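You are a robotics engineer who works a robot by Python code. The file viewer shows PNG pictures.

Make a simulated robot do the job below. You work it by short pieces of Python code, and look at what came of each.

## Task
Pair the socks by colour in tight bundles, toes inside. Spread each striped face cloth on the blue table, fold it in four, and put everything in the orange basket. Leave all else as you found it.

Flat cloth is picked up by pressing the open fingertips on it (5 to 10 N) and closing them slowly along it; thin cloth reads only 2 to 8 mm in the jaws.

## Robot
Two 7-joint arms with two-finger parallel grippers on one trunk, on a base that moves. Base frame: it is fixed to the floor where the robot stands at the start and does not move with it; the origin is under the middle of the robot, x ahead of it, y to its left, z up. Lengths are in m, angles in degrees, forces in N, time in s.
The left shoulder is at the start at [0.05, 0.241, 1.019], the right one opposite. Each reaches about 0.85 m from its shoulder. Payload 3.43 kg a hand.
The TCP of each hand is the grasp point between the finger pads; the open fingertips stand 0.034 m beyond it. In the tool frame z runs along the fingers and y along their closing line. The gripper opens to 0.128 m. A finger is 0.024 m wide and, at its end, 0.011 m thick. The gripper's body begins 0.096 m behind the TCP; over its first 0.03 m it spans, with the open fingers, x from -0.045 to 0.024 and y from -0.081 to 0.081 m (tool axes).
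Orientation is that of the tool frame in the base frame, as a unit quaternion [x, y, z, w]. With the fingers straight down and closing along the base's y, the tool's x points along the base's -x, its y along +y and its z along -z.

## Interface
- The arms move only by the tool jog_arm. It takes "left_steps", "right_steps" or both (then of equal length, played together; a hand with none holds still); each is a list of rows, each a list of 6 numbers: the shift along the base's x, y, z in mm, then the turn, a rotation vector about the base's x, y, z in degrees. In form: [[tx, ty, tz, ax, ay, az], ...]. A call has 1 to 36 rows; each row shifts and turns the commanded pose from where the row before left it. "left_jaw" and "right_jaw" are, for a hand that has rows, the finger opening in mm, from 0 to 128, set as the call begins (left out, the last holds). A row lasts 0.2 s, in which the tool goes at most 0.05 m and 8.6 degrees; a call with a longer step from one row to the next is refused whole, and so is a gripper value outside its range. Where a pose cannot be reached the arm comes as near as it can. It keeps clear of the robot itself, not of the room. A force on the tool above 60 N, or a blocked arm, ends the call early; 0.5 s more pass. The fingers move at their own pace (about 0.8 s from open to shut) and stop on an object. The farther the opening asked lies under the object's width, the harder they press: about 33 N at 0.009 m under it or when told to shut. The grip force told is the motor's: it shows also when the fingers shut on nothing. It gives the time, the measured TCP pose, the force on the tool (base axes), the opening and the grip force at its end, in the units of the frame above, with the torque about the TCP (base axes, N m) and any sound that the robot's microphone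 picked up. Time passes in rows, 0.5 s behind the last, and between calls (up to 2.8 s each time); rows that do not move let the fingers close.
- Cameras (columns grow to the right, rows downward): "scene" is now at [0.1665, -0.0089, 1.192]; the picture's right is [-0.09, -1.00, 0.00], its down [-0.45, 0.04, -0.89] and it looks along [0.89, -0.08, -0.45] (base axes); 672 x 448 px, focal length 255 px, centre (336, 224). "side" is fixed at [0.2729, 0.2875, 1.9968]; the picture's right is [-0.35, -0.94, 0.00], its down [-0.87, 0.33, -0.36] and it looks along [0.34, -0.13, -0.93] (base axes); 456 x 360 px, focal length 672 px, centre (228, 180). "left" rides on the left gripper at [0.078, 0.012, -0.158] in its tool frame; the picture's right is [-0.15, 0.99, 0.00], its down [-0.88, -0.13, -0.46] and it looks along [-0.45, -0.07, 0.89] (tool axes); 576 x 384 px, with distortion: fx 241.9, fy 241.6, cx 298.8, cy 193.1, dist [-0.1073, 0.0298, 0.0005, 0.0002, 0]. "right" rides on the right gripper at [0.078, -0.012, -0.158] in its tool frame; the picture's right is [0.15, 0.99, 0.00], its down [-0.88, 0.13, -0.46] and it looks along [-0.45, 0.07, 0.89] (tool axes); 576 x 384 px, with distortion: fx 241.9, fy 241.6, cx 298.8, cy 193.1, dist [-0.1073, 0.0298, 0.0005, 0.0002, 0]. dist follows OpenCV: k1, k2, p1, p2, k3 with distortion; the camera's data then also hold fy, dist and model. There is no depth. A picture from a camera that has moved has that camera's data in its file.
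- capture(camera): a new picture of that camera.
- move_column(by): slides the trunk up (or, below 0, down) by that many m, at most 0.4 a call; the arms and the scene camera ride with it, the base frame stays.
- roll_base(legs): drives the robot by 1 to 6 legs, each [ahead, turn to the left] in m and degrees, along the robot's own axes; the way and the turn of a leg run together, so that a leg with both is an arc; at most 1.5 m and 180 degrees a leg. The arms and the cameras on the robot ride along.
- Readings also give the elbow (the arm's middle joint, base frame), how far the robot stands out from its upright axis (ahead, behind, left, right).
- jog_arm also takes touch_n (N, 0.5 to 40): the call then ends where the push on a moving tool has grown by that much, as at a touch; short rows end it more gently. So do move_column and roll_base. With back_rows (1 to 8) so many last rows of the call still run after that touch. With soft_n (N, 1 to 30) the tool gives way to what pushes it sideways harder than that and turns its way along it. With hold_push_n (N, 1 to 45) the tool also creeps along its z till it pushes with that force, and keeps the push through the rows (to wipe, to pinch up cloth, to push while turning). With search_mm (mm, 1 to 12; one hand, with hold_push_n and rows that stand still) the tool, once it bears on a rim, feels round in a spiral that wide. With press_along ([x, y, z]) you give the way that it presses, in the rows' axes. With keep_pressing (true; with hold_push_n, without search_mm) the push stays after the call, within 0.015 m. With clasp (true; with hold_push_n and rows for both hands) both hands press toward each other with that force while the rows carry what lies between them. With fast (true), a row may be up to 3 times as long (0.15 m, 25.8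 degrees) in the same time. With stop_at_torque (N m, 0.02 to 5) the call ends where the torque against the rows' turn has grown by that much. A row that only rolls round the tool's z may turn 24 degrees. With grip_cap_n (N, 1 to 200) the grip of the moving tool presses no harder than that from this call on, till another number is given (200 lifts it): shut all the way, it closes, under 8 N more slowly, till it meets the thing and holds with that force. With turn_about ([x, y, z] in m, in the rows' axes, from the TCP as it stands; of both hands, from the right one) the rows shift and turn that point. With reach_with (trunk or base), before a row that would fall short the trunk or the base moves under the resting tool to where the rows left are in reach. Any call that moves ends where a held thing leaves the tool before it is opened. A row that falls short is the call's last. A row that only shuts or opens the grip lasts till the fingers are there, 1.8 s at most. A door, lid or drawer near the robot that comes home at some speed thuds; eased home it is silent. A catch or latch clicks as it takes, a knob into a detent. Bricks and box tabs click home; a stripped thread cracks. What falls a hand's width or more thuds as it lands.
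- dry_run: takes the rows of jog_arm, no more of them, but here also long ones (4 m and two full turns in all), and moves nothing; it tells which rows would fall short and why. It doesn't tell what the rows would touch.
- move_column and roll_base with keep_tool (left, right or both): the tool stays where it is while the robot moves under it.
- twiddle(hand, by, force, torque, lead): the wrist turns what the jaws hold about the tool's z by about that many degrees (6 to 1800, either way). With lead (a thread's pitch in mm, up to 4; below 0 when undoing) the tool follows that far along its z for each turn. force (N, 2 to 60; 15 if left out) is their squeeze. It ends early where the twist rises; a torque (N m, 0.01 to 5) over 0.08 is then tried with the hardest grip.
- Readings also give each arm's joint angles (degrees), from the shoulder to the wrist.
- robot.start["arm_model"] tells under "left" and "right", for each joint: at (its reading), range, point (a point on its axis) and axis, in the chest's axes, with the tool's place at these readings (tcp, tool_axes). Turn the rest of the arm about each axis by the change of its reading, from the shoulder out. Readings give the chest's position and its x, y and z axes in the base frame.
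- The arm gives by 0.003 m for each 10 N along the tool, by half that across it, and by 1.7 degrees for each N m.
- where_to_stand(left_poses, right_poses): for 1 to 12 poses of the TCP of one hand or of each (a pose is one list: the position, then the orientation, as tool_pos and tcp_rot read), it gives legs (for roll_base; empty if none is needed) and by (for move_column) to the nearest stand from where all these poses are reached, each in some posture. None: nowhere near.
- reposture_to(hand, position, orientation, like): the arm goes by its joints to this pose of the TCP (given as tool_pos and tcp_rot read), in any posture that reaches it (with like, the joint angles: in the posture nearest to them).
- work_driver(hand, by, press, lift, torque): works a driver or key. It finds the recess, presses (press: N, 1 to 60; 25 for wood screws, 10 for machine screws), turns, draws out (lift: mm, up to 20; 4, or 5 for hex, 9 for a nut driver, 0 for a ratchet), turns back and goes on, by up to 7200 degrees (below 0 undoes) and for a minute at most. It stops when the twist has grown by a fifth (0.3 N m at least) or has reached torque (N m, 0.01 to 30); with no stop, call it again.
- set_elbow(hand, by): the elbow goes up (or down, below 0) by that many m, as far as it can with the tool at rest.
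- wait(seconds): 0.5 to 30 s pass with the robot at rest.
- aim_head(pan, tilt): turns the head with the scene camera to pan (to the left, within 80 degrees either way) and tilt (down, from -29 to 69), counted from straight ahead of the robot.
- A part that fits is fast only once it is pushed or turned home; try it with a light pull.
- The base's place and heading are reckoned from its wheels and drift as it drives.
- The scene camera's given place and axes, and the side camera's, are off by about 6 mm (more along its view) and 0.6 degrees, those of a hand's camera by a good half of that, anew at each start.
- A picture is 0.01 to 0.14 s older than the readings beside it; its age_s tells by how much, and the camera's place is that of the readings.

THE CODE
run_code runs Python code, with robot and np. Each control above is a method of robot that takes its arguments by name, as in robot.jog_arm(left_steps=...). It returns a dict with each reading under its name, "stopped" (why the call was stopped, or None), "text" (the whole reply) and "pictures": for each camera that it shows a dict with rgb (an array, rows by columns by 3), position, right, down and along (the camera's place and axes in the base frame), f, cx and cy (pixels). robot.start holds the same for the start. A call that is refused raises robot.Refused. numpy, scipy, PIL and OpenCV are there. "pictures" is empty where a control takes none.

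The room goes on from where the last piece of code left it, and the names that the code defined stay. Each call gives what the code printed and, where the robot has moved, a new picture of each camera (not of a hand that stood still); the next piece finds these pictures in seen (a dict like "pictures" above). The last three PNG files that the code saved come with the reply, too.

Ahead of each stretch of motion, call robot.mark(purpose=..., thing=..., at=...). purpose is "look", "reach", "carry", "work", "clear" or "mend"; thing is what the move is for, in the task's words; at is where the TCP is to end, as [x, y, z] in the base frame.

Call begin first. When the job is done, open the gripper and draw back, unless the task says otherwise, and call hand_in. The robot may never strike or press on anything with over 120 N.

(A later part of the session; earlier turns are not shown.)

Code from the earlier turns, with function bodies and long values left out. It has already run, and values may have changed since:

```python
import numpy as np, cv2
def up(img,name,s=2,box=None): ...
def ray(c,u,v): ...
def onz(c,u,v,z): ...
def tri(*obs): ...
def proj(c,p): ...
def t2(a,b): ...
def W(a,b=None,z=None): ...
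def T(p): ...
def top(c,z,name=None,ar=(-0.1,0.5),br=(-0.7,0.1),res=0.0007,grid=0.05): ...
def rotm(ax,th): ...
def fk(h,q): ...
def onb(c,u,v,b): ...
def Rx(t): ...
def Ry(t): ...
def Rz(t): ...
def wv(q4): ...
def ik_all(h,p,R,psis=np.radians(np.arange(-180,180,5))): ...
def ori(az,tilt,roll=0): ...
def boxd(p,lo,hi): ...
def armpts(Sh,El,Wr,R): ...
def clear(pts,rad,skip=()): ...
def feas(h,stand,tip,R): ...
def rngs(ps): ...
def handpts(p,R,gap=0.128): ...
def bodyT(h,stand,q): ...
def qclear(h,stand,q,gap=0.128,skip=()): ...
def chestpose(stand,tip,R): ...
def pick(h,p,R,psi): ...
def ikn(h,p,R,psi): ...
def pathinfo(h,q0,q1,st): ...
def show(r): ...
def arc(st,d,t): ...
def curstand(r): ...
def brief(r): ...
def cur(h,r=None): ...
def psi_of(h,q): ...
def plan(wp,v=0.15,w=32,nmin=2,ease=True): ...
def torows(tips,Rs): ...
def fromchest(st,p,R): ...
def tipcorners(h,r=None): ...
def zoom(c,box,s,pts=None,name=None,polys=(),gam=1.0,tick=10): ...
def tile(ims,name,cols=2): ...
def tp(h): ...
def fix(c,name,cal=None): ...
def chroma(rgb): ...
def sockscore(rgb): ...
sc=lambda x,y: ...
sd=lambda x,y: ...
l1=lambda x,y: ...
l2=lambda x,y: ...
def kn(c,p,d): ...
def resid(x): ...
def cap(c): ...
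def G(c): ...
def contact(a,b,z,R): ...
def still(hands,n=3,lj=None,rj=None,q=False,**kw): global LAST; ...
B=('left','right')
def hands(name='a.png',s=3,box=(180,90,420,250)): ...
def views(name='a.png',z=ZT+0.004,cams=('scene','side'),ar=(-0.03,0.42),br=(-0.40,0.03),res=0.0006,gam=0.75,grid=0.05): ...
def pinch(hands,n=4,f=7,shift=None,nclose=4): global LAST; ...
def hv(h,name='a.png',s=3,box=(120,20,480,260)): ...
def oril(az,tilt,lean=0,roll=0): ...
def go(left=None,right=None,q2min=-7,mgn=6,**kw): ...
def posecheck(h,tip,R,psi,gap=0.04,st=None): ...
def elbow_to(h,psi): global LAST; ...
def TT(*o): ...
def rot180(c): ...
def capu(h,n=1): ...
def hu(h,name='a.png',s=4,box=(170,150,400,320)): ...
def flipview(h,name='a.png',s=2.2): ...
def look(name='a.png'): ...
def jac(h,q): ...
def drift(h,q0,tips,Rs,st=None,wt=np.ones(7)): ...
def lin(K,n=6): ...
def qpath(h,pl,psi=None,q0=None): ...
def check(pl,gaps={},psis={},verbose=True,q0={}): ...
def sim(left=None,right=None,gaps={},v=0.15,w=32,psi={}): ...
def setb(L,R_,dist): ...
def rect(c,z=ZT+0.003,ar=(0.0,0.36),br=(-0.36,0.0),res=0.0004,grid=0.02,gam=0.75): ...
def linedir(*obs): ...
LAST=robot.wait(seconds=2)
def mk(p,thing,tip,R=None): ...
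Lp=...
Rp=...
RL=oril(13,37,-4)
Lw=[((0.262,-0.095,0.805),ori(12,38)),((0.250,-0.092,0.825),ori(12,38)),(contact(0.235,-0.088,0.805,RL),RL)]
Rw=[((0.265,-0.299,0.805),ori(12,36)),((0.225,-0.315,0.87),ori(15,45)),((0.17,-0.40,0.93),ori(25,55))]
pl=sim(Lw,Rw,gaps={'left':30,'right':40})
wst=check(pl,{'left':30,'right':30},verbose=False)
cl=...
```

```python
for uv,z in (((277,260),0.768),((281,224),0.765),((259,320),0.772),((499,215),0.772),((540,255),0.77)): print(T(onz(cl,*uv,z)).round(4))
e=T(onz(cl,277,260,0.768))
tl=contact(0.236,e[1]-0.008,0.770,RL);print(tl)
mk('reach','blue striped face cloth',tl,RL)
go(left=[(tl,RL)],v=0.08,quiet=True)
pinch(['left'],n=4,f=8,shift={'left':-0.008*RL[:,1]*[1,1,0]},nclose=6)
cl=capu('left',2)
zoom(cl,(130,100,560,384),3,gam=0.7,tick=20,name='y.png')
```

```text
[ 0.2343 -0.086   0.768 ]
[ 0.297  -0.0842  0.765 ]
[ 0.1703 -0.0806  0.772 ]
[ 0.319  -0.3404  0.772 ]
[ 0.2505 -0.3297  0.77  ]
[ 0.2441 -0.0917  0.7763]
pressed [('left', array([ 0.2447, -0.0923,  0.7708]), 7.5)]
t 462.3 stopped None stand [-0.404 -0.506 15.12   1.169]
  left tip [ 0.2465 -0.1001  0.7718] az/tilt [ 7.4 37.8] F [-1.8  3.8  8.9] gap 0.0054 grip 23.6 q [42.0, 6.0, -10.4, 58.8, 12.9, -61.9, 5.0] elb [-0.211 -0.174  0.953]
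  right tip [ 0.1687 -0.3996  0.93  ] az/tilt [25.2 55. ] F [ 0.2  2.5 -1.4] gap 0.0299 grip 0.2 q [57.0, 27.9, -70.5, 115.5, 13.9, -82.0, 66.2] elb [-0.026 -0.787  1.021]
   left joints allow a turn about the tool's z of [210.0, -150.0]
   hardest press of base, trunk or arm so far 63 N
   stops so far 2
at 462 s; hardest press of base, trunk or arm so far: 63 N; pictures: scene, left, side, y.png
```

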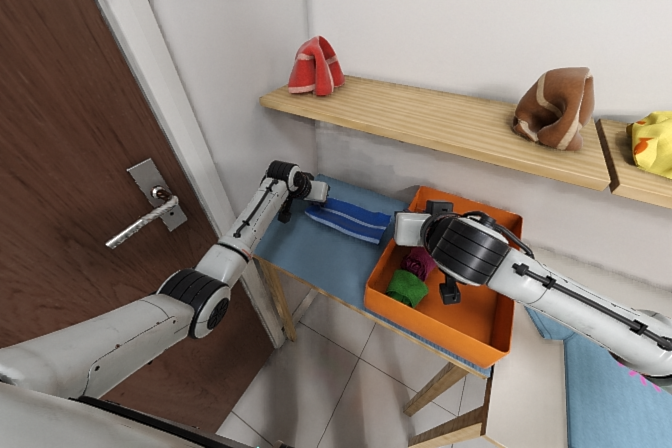

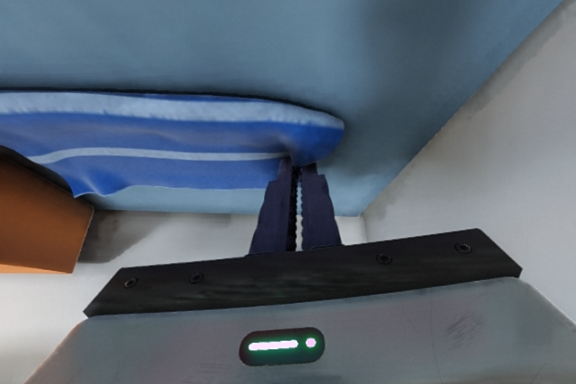

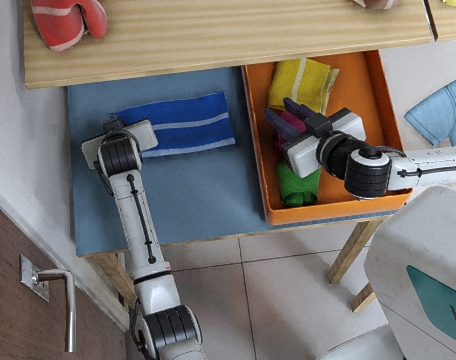

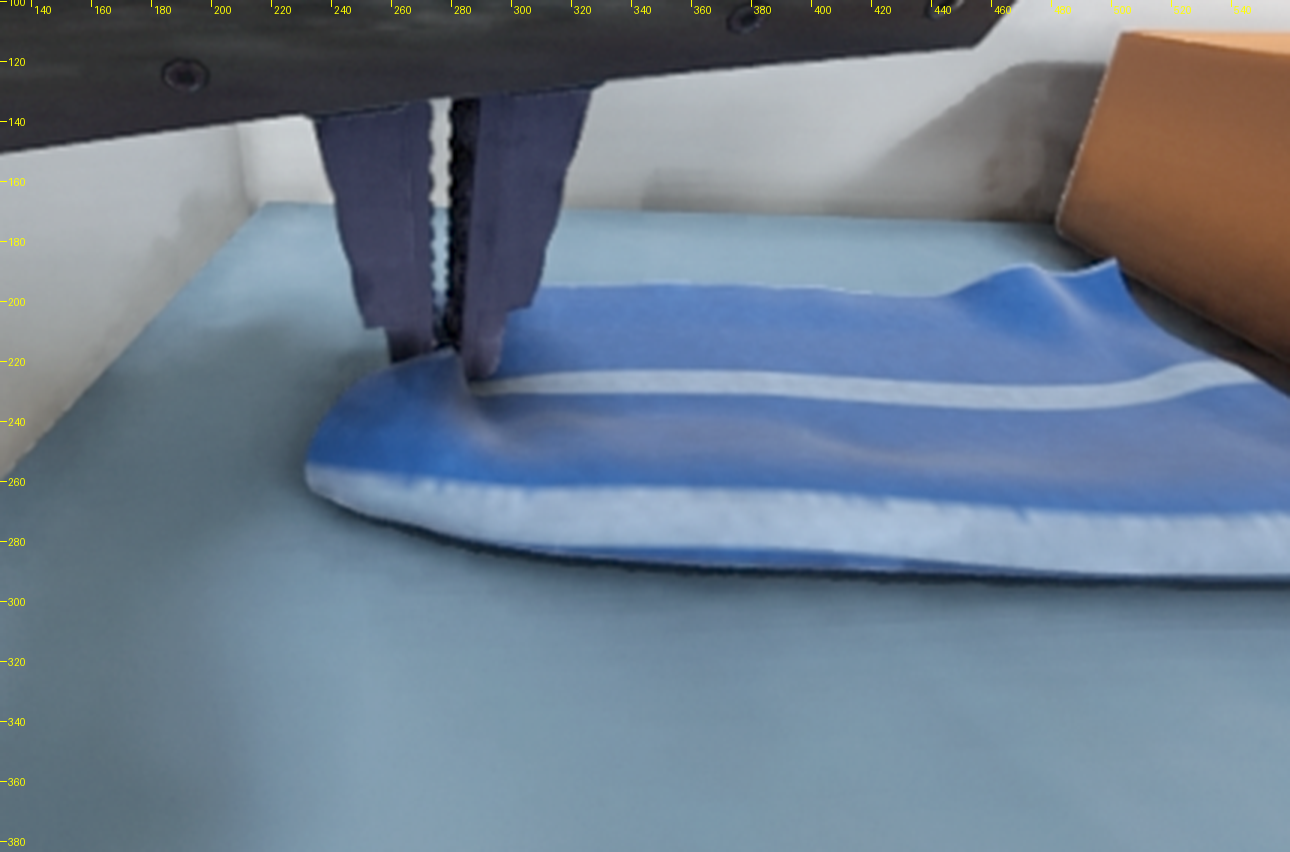

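```python
Lp=[(0.247,-0.116,0.818),(0.248,-0.155,0.857),(0.249,-0.205,0.872),(0.251,-0.26,0.856),(0.252,-0.298,0.822),(0.252,-0.313,0.791)]
Lw=list(zip(Lp,[oril(10,37,-2),oril(5,37,0),oril(0,36,3),oril(-6,34,6),oril(-12,32,9),oril(-16,31,10)]))
sim(Lw,None,v=0.12);go(left=Lw,v=0.12,dry=True,quiet=True)
```

```text
chk left rows 14 psi 12>17 arm 0.012 shelf@9 hand 0.020 shelf@8 joint (16.1, 'q2', 14) q2min -7 qend [ 46.  -7. -29.  60.   9. -72.  -4.]
  hands apart -0.012
  left q2 min -6.9 margins [108.  16. 118.  57. 151.  34. 167.]
  chk left rows 14 psi 12>17 arm 0.012 shelf@9 hand 0.020 shelf@8 joint (16.1, 'q2', 14) q2min -7 qend [ 46.  -7. -29.  60.   9. -72.  -4.]
  hands apart -0.012
  dry: every row is in reach
at 462 s; hardest press of base, trunk or arm so far: 63 N; pictures: scene, side
```

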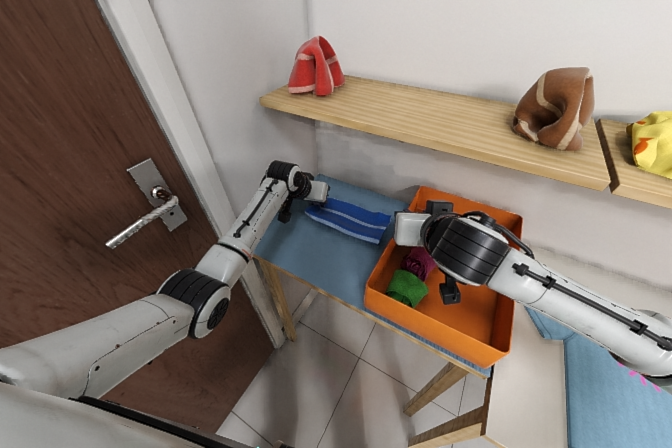

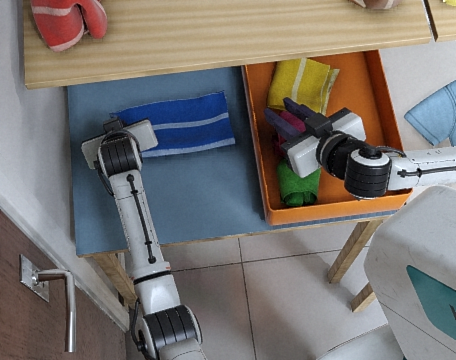

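```python
Lw=list(zip(Lp,[oril(10,39,-2),oril(5,42,0),oril(-1,43,3),oril(-8,41,6),oril(-14,36,9),oril(-17,32,10)]))
t0,R0_=cur('right')
Rw=[(t0+np.array([-0.01,-0.055,0.0])*k,R0_) for k in (0.2,0.45,0.7,0.9,0.98,1)]
pl=sim(Lw,Rw,v=0.12);wst=check(pl,verbose=False)
if min(wst.values())>0.012:
    mk('work','blue striped face cloth',Lw[-1][0],Lw[-1][1])
    go(left=Lw,right=Rw,v=0.12,hold=1,quiet=True,q2min=-8);brief(LAST);look('x.png')
    cl=capu('left',2);cr=capu('right',2)
    tile([zoom(cl,(60,100,460,384),2.4,gam=0.7,tick=20),zoom(cr,(0,150,300,384),3,gam=0.7,tick=20)],'y.png',2)
```

```text
chk left rows 14 psi 12>17 arm 0.037 shelf@13 hand 0.027 bL@14 joint (16.9, 'q2', 14) q2min -6 qend [ 45.  -6. -29.  61.   9. -71.  -5.]
  chk right rows 14 psi 64>67 arm 0.108 shelf@0 hand 0.060 shelf@0 joint (19.3, 'q4', 14) q2min 28 qend [ 54.  39. -69. 125.  15. -80.  66.]
  hands apart 0.032
t 465.5 stopped None stand [-0.403 -0.505 15.12   1.17 ]
  left tip [ 0.2511 -0.3132  0.7858] az/tilt [-0.5 33.2] F [-0.8  2.   1.5] gap 0.0027 grip 33.0 q [44.9, -6.4, -29.7, 60.4, 8.7, -70.6, -5.0] elb [-0.185 -0.243  0.965]
  right tip [ 0.1596 -0.4545  0.9297] az/tilt [25.1 54.8] F [ 1.3  3.  -2.3] gap 0.0299 grip 0.0 q [54.4, 38.6, -69.0, 124.6, 15.3, -80.1, 66.5] elb [-0.042 -0.843  1.028]
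   left joints allow a turn about the tool's z of [200.0, -60.0]
   right joints allow a turn about the tool's z of [160.0, -300.0]
   hardest press of base, trunk or arm so far 63 N
   stops so far 2
at 466 s; hardest press of base, trunk or arm so far: 63 N; pictures: scene, right, left, side, x.png, y.png
```

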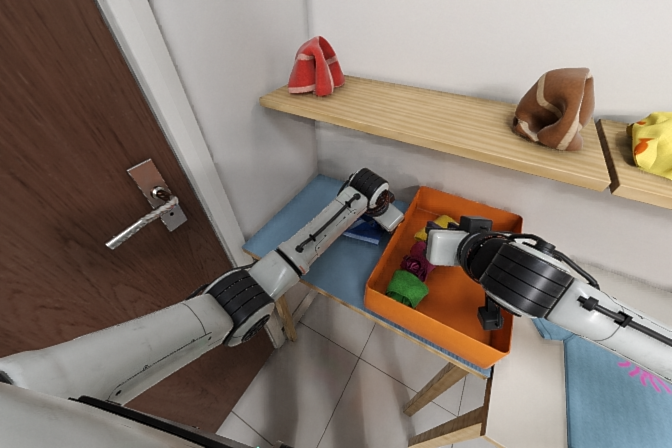

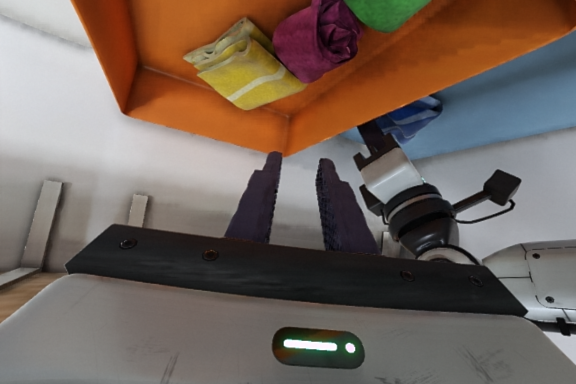

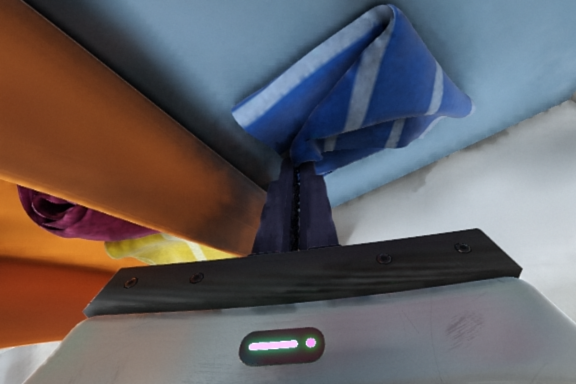

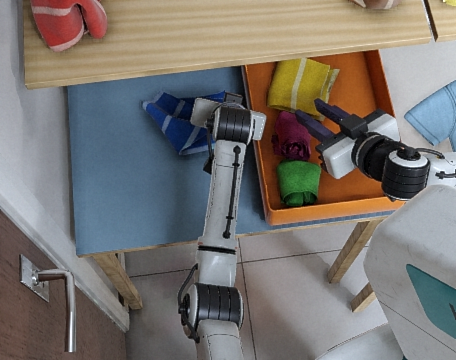

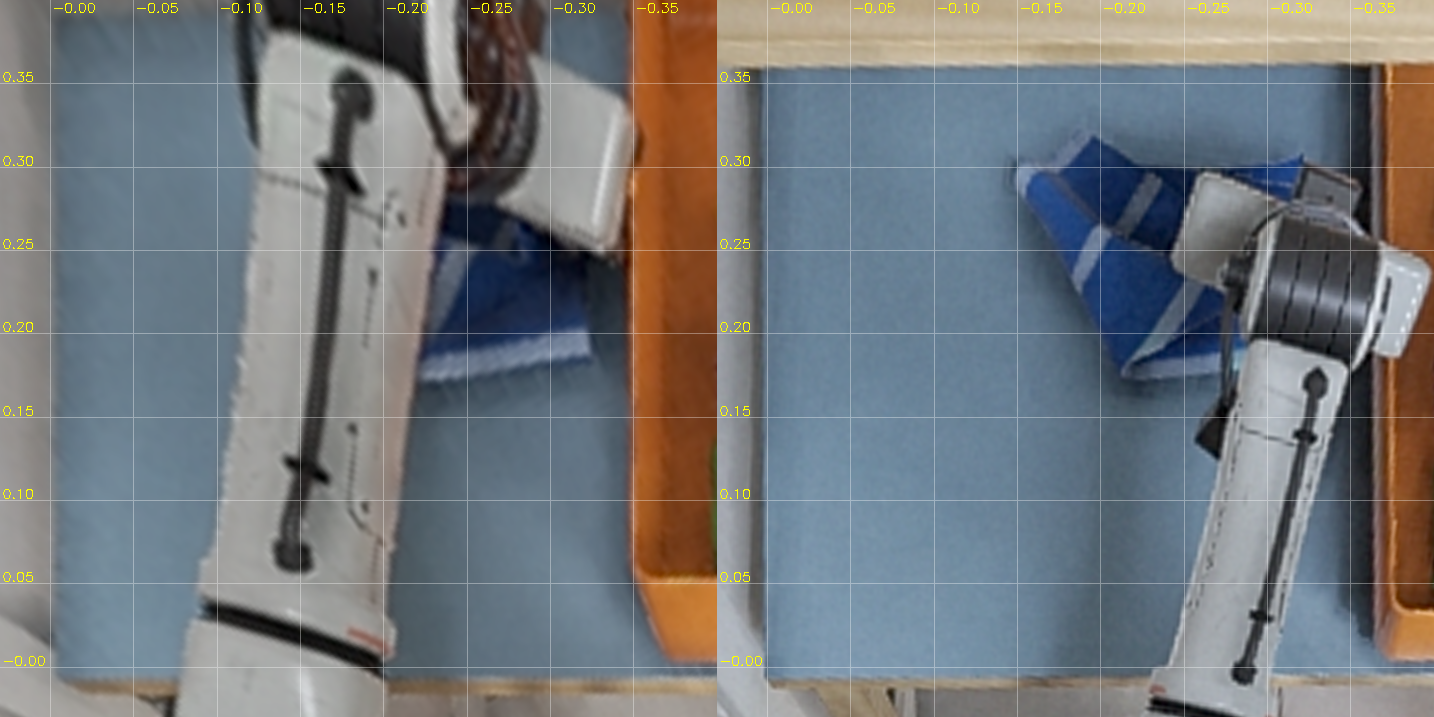

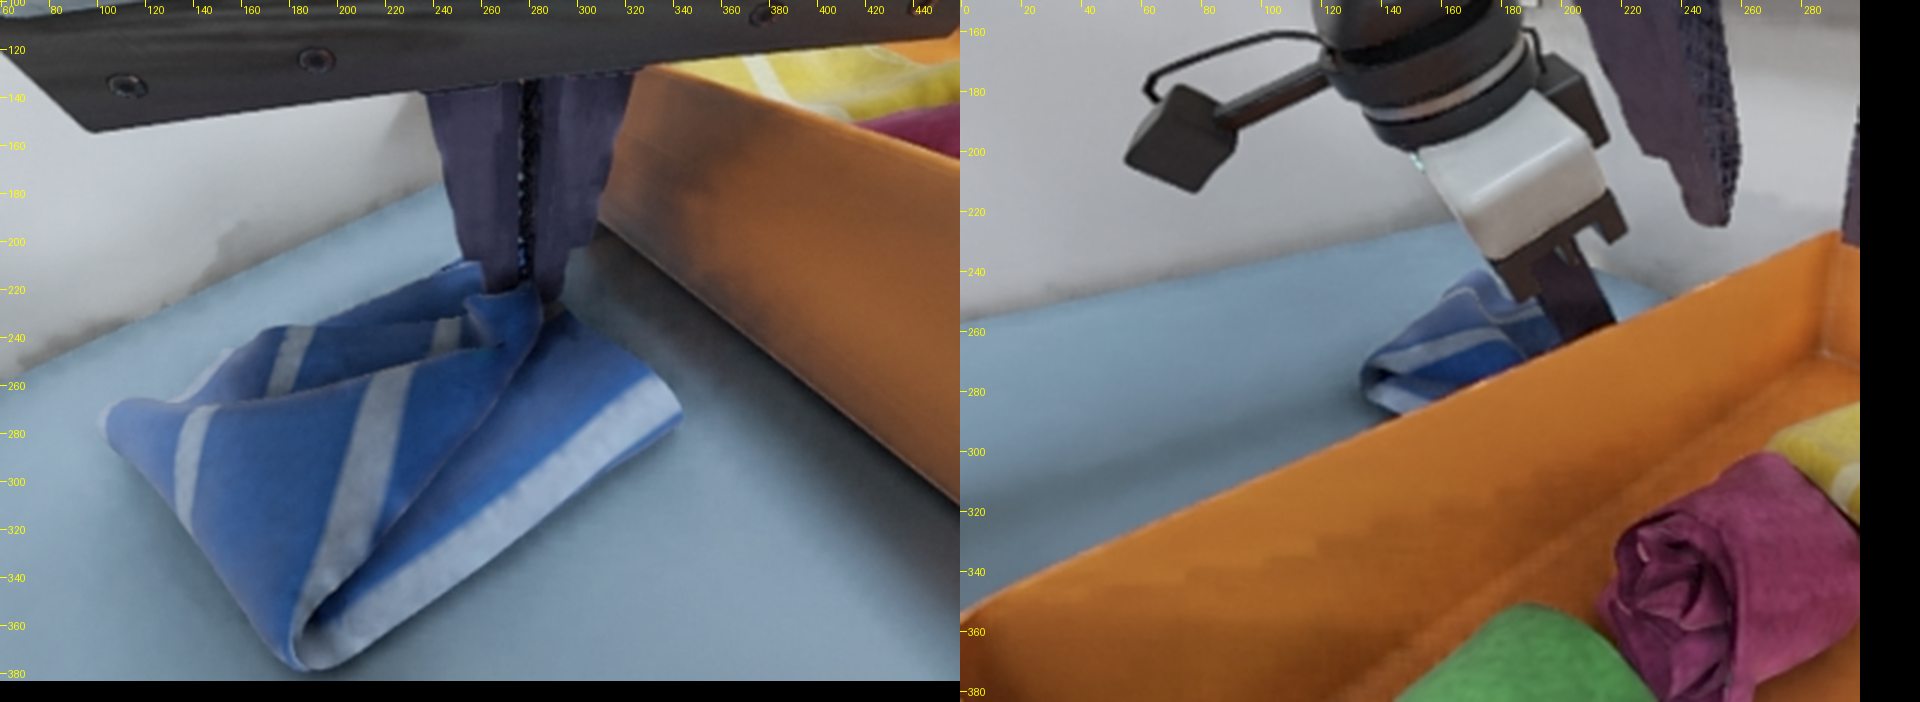

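```python
cl=capu('left',4);cr=capu('right',4);cd=capu('side',4)
tile([zoom(cl,(90,190,350,384),3.8,gam=0.6,tick=20),zoom(cd,(130,80,250,170),8,gam=0.6,tick=10),zoom(cr,(110,220,230,310),8,gam=0.6,tick=10),rect(cl,z=0.775,ar=(0.14,0.36),br=(-0.36,-0.10),res=0.0003)],'y.png',2)
```

```text
at 466 s; hardest press of base, trunk or arm so far: 63 N; pictures: y.png
```

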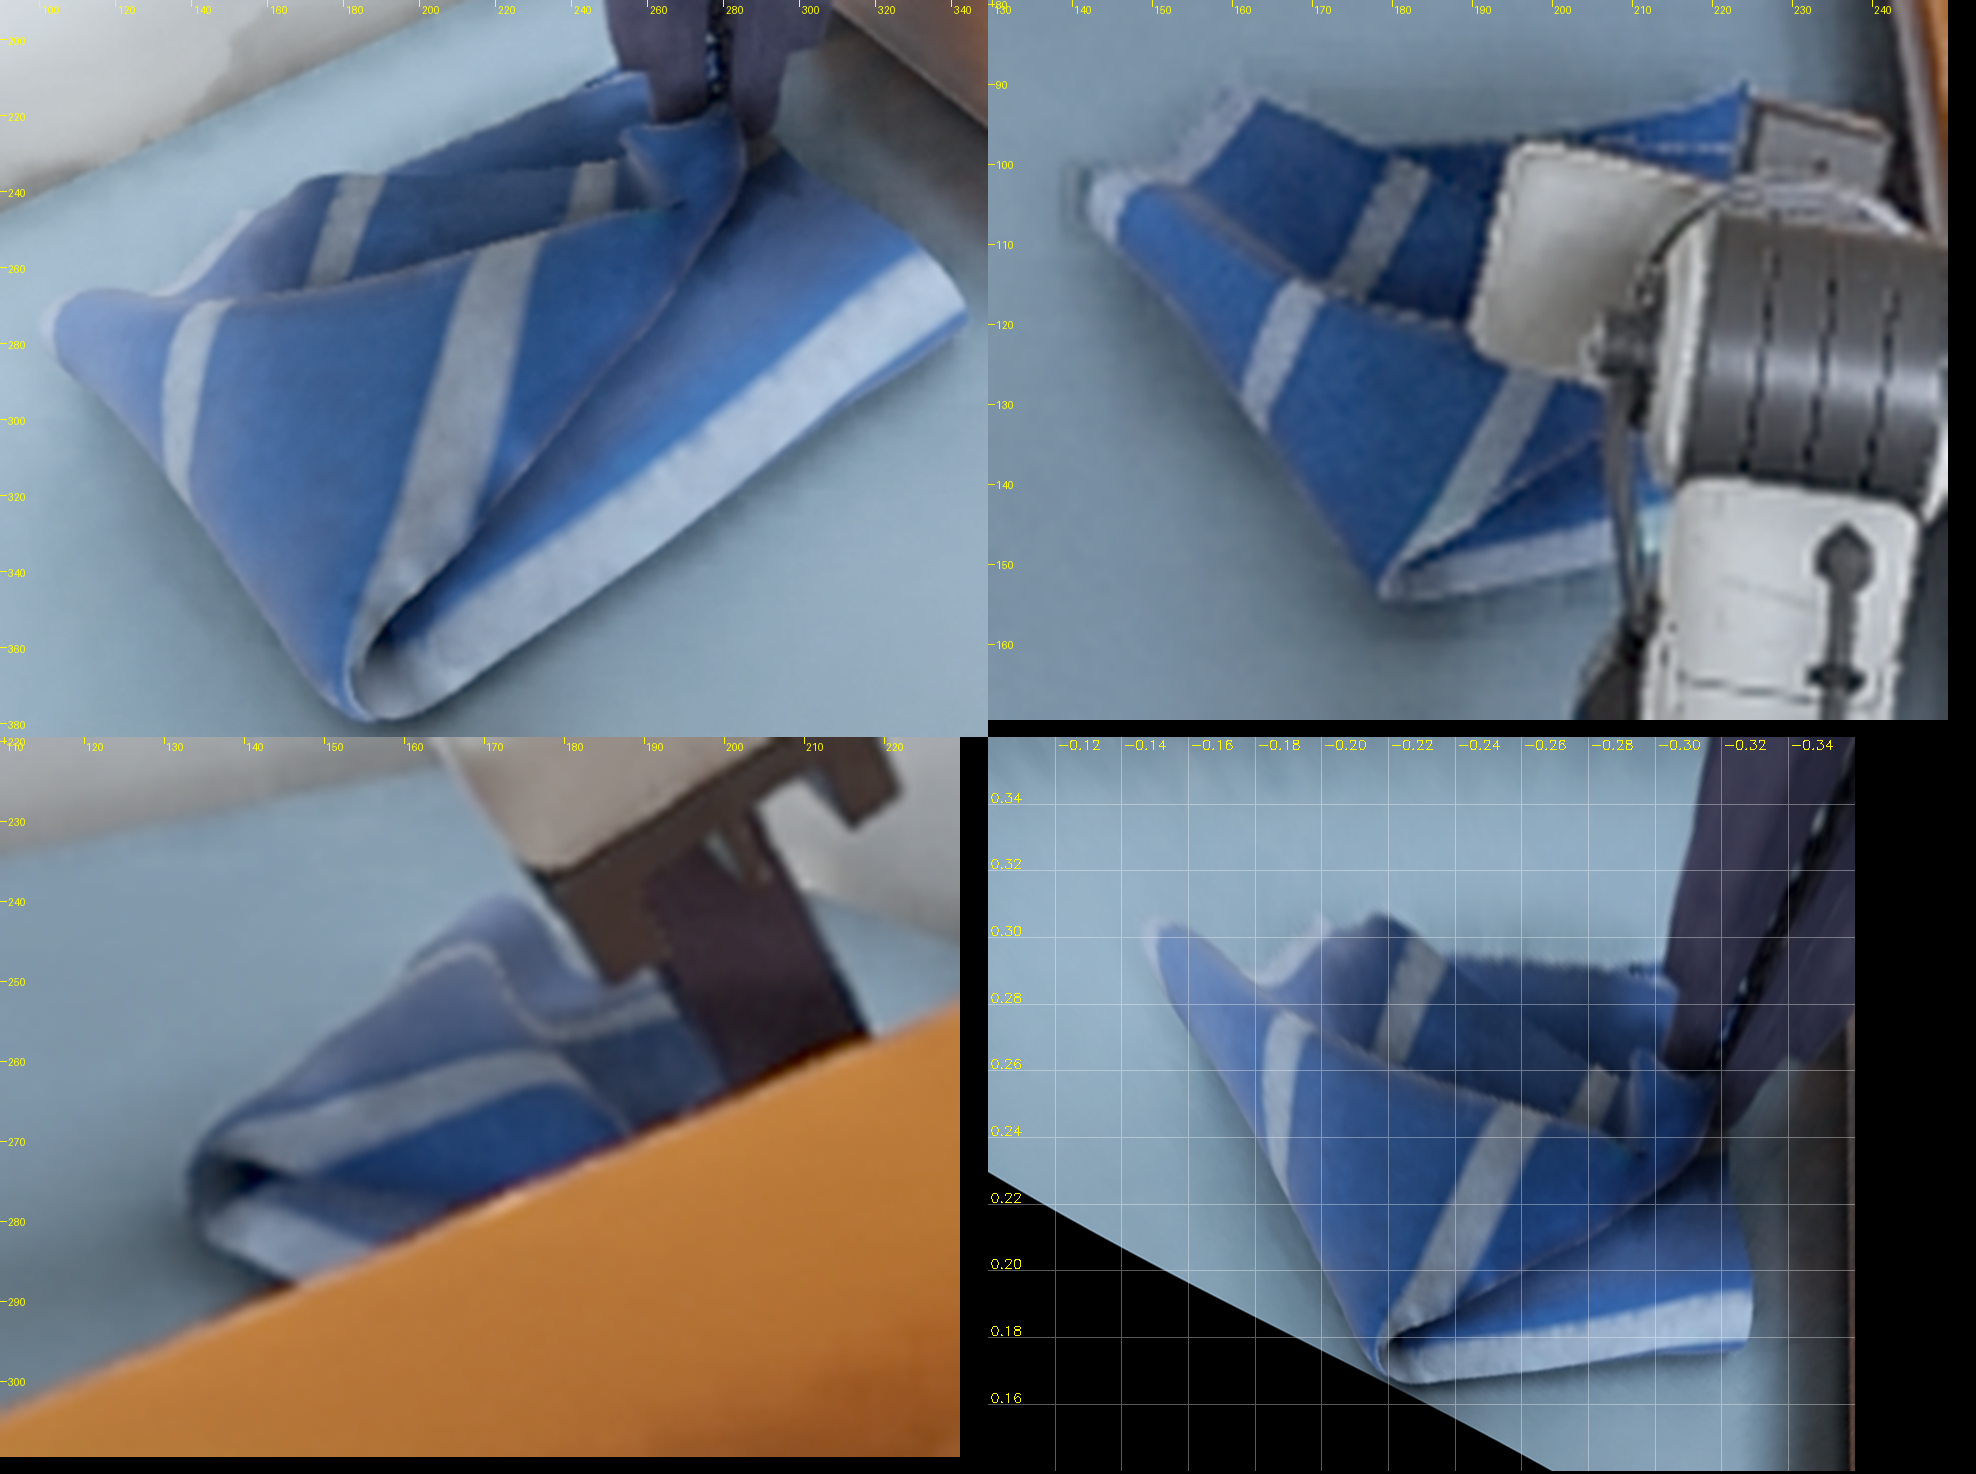

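```python
Lp=[(0.251,-0.298,0.82),(0.250,-0.26,0.852),(0.249,-0.205,0.866),(0.248,-0.155,0.852),(0.247,-0.113,0.814),(0.247,-0.092,0.779)]
Lw=list(zip(Lp,[oril(-14,36,9),oril(-8,41,6),oril(-1,43,3),oril(5,42,0),oril(10,39,-2),oril(13,37,-4)]))
pl=sim(Lw,None,v=0.2,w=40);wst=check(pl,verbose=False)
if min(wst.values())>0.012:
    mk('mend','blue striped face cloth',Lw[-1][0],Lw[-1][1])
    go(left=Lw,v=0.2,w=40,hold=1,quiet=True,q2min=-8);brief(LAST);look('x.png')
    cl=capu('left',2);cr=capu('right',2)
    tile([zoom(cl,(160,130,576,384),2.4,gam=0.7,tick=20),zoom(cr,(60,190,260,330),4.5,gam=0.7,tick=20)],'y.png',2)
```

```text
chk left rows 9 psi 17>12 arm 0.033 handle@9 hand 0.028 bL@0 joint (16.6, 'q2', 0) q2min -6 qend [ 43.   7. -10.  58.  13. -63.   4.]
  hands apart 0.029
t 467.7 stopped None stand [-0.403 -0.506 15.12   1.17 ]
  left tip [ 0.2477 -0.0917  0.7792] az/tilt [ 7.2 37.2] F [0.5 1.  1.1] gap 0.0027 grip 32.9 q [43.5, 6.6, -10.0, 57.8, 13.9, -63.1, 3.9] elb [-0.207 -0.169  0.96 ]
  right tip [ 0.1596 -0.4545  0.9297] az/tilt [25.1 54.8] F [ 1.2  2.8 -2.2] gap 0.0299 grip 0.0 q [54.4, 38.6, -69.0, 124.6, 15.3, -80.1, 66.5] elb [-0.042 -0.843  1.028]
   left joints allow a turn about the tool's z of [210.0, -160.0]
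   hardest press of base, trunk or arm so far 63 N
   stops so far 2
at 468 s; hardest press of base, trunk or arm so far: 63 N; pictures: scene, left, side, x.png, y.png
```

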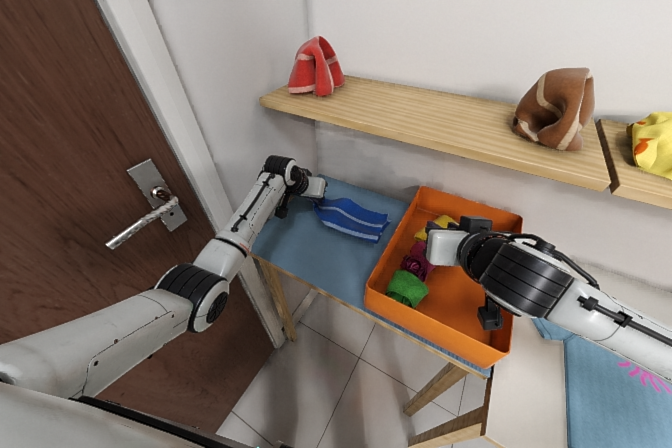

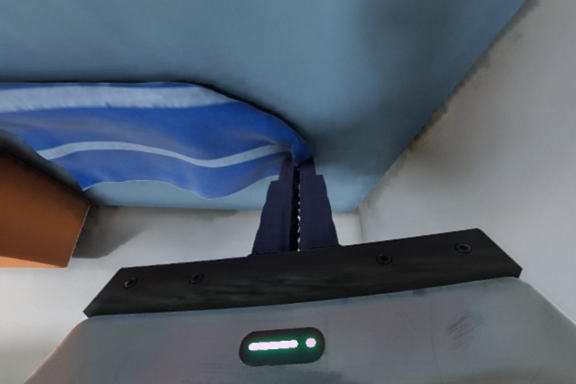

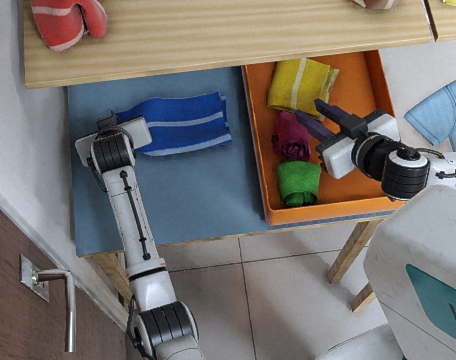

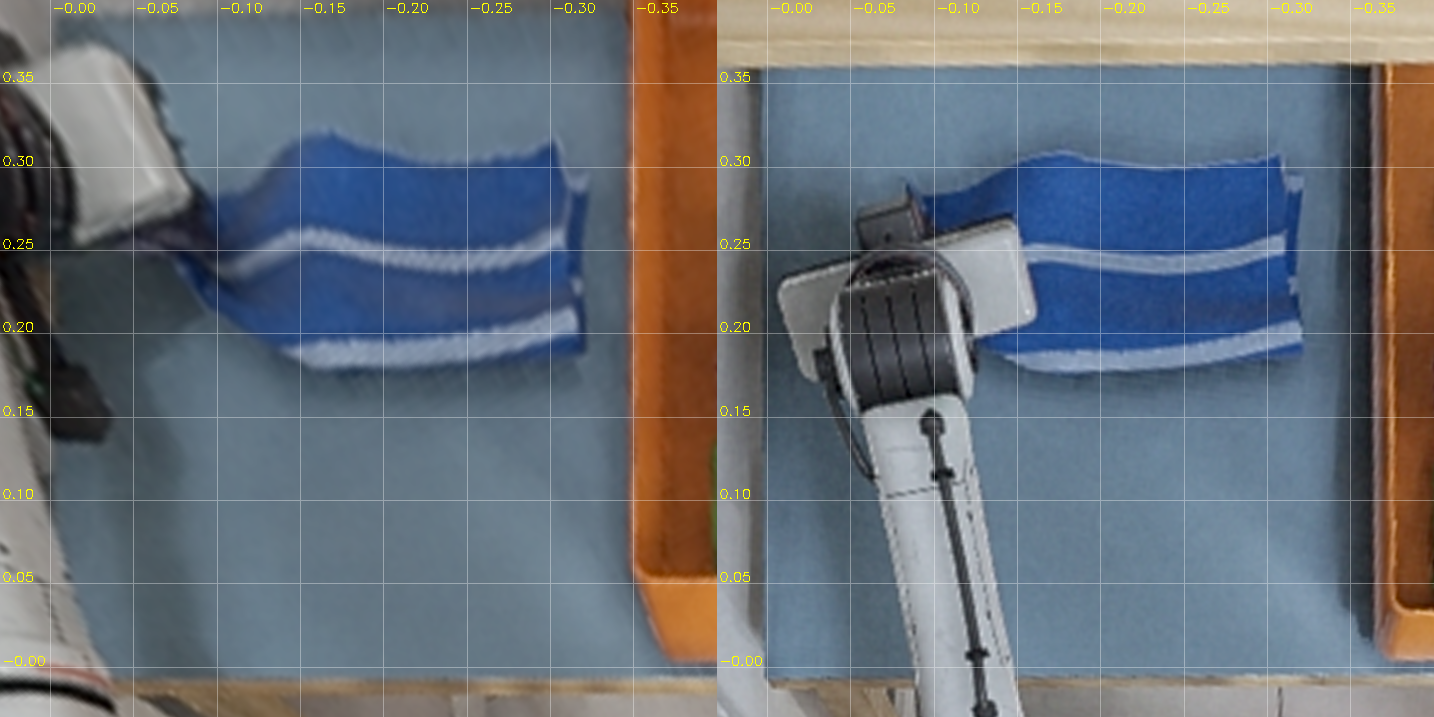

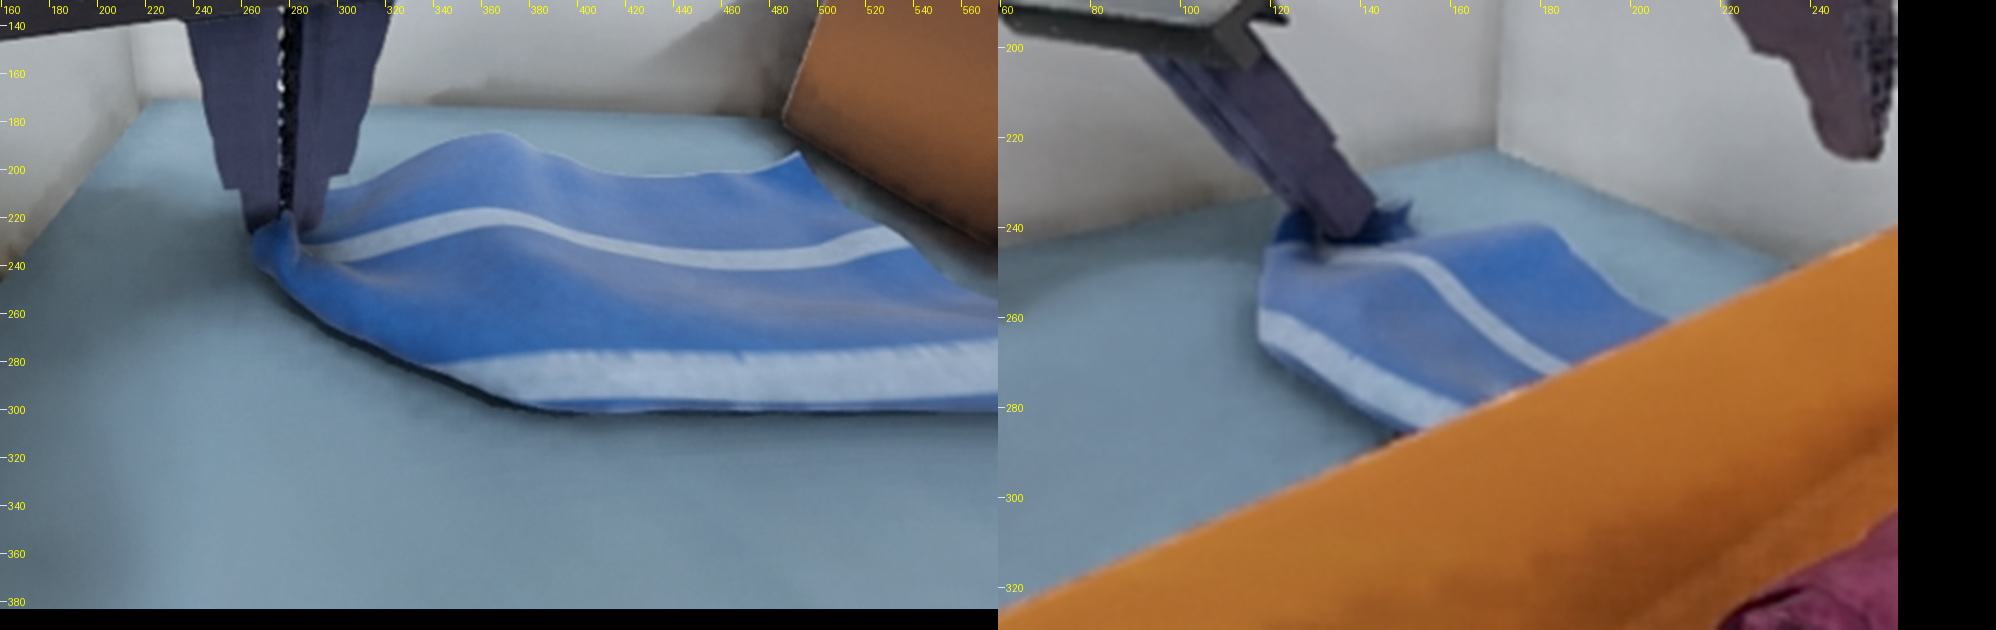

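```python
for a in (0.12,0.16,0.20,0.24):
    for az,tl_ in ((13,20),(13,28),(13,36),(22,28),(22,36)):
        R=oril(az,tl_,-6)
        print(a,az,tl_,[posecheck('left',contact(a,-0.105,0.762,R),R,p,0.044) for p in (12,)])
for a in (0.12,0.16,0.20):
    for az,tl_ in ((15,35),(22,40),(28,45)):
        R=oril(az,tl_,0);print('R',a,az,tl_,posecheck('right',contact(a,-0.205,0.765,R),R,55,0.046))
for az,tl_ in ((10,40),(10,44),(6,42),(14,41)):
    R=ori(az,tl_);print('Rc',az,tl_,posecheck('right',contact(0.292,-0.295,0.765,R),R,57,0.03))
```

```text
0.12 13 20 [(array([ 35.,  10.,  -6.,  77.,  17., -90.,   3.]), (0.017, 'handle'), (0.025, 'wall'))]
0.12 13 28 [(array([ 27.,  10.,  -4.,  86.,  17., -84.,   4.]), (0.02, 'handle'), (0.03, 'wall'))]
0.12 13 36 [(array([ 20.,  10.,  -3.,  92.,  16., -76.,   4.]), (0.023, 'handle'), (0.035, 'wall'))]
0.12 22 28 [(array([ 27.,   9.,  -7.,  87.,  11., -84.,  15.]), (0.035, 'handle'), (0.039, 'wall'))]
0.12 22 36 [(array([ 20.,   9.,  -7.,  93.,   8., -76.,  16.]), (0.043, 'handle'), (0.047, 'wall'))]
0.16 13 20 [(array([ 43.,   8.,  -8.,  64.,  17., -85.,   3.]), (0.022, 'handle'), (0.025, 'wall'))]
0.16 13 28 [(array([ 35.,   9.,  -7.,  74.,  16., -80.,   4.]), (0.027, 'handle'), (0.03, 'wall'))]
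0.16 13 36 [(array([ 28.,   9.,  -6.,  82.,  15., -72.,   5.]), (0.032, 'handle'), (0.035, 'wall'))]
0.16 22 28 [(array([ 34.,   8.,  -9.,  76.,  11., -80.,  15.]), (0.041, 'handle'), (0.039, 'wall'))]
0.16 22 36 [(array([ 27.,   8.,  -9.,  83.,   8., -73.,  17.]), (0.049, 'handle'), (0.047, 'wall'))]
0.2 13 20 [(array([ 52.,   6., -10.,  47.,  17., -78.,   2.]), (0.023, 'handle'), (0.025, 'wall'))]
0.2 13 28 [(array([ 43.,   7.,  -9.,  61.,  16., -74.,   4.]), (0.029, 'handle'), (0.03, 'wall'))]
0.2 13 36 [(array([ 35.,   8.,  -8.,  70.,  15., -68.,   5.]), (0.039, 'handle'), (0.035, 'wall'))]
0.2 22 28 [(array([ 42.,   6., -10.,  62.,  11., -75.,  15.]), (0.039, 'handle'), (0.039, 'wall'))]
0.2 22 36 [(array([ 35.,   6., -10.,  71.,   7., -69.,  17.]), (0.054, 'handle'), (0.047, 'wall'))]
0.24 13 20 [None]
0.24 13 28 [(array([ 53.,   5., -11.,  43.,  17., -66.,   2.]), (0.03, 'handle'), (0.03, 'wall'))]
0.24 13 36 [(array([ 44.,   6., -10.,  56.,  15., -62.,   4.]), (0.036, 'handle'), (0.035, 'wall'))]
0.24 22 28 [(array([ 52.,   4., -12.,  44.,  11., -67.,  14.]), (0.035, 'shelf'), (0.039, 'wall'))]
0.24 22 36 [(array([ 43.,   4., -12.,  57.,   7., -63.,  17.]), (0.048, 'handle'), (0.047, 'wall'))]
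R 0.12 15 35 (array([ 58., -22., -76.,  44.,  19., -72.,  71.]), (0.113, 'bF'), (0.066, 'bL'))
R 0.12 22 40 (array([ 55., -16., -78.,  55.,  14., -70.,  69.]), (0.094, 'bL'), (0.053, 'bL'))
R 0.12 28 45 (array([ 52., -11., -79.,  63.,   8., -66.,  68.]), (0.074, 'bF'), (0.04, 'bL'))
R 0.16 15 35 (array([ 62., -26., -73.,  29.,  21., -63.,  64.]), (0.113, 'bL'), (0.066, 'bL'))
R 0.16 22 40 (array([ 58., -18., -75.,  45.,  16., -63.,  64.]), (0.094, 'bL'), (0.053, 'bL'))
R 0.16 28 45 (array([ 55., -12., -76.,  54.,  11., -60.,  63.]), (0.074, 'bF'), (0.038, 'bF'))
R 0.2 15 35 None
R 0.2 22 40 (array([ 61., -23., -72.,  29.,  19., -54.,  57.]), (0.094, 'bL'), (0.053, 'bL'))
R 0.2 28 45 (array([ 57., -15., -73.,  42.,  14., -52.,  58.]), (0.074, 'bL'), (0.035, 'bL'))
Rc 10 40 None
Rc 10 44 (array([ 63., -16., -69.,  24.,  14., -50.,  63.]), (0.036, 'bL'), (0.005, 'bL'))
Rc 6 42 None
Rc 14 41 (array([ 64., -15., -68.,  25.,  21., -50.,  55.]), (0.038, 'bL'), (0.0, 'bL'))
at 468 s; hardest press of base, trunk or arm so far: 63 N; pictures: none, as the robot has not moved
```

```python
cs=capu('scene',2);cd=capu('side',2)
print(TT((cl,492,192),(cd,219,91)))
RL=ori(8,38);RR=ori(11,43)
Lw=[((0.249,-0.092,0.795),oril(12,37,-3)),((0.262,-0.092,0.803),oril(10,38,-1)),(contact(0.274,-0.093,0.79,RL),RL)]
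Rw=[((0.20,-0.37,0.915),ori(20,50)),((0.255,-0.30,0.86),ori(14,45)),(contact(0.285,-0.289,0.79,RR),RR)]
pl=sim(Lw,Rw,gaps={'left':30,'right':28})
```

```text
(array([ 0.2987, -0.3078,  0.7824]), [0.0022, 0.0022])
  chk left rows 11 psi 12>13 arm 0.030 handle@7 hand 0.029 wall@0 joint (28.1, 'q2', 11) q2min 5 qend [ 52.   5. -12.  46.  14. -59.  -2.]
  chk right rows 11 psi 67>59 arm 0.043 shelf@9 hand 0.024 bL@11 joint (9.8, 'q2', 11) q2min -13 qend [ 64. -13. -71.  33.  18. -57.  62.]
  hands apart 0.040
at 468 s; hardest press of base, trunk or arm so far: 63 N; pictures: none, as the robot has not moved
```

```python
Rw[-1]=(contact(0.280,-0.292,0.797,RR),RR)
mk('mend','blue striped face cloth',Rw[-1][0],RR)
still(['left'],2,lj=24,q=True)
go(left=Lw,right=Rw,lj=30,rj=30,quiet=True);brief(LAST);look('x.png')
cl=capu('left',2);cr=capu('right',2)
tile([zoom(cl,(160,130,460,384),3,gam=0.7,tick=20),zoom(cr,(100,130,400,384),3,gam=0.7,tick=20)],'y.png',2)
```

```text
t 471.2 stopped None stand [-0.403 -0.506 15.12   1.17 ]
  left tip [ 0.2826 -0.0923  0.7971] az/tilt [ 7.7 37.9] F [-0.2  1.6  0.3] gap 0.0299 grip 0.0 q [52.2, 5.0, -12.3, 45.5, 14.3, -58.8, -2.2] elb [-0.176 -0.171  0.995]
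  right tip [ 0.2876 -0.2906  0.8041] az/tilt [11.3 43.1] F [-0.   1.3 -1.3] gap 0.0299 grip 0.0 q [63.3, -10.6, -69.1, 39.1, 16.5, -59.9, 62.8] elb [-0.049 -0.581  1.041]
   left joints allow a turn about the tool's z of [190.0, -200.0]
   right joints allow a turn about the tool's z of [110.0, -250.0]
   hardest press of base, trunk or arm so far 63 N
   stops so far 2
at 471 s; hardest press of base, trunk or arm so far: 63 N; pictures: scene, right, left, side, x.png, y.png
```

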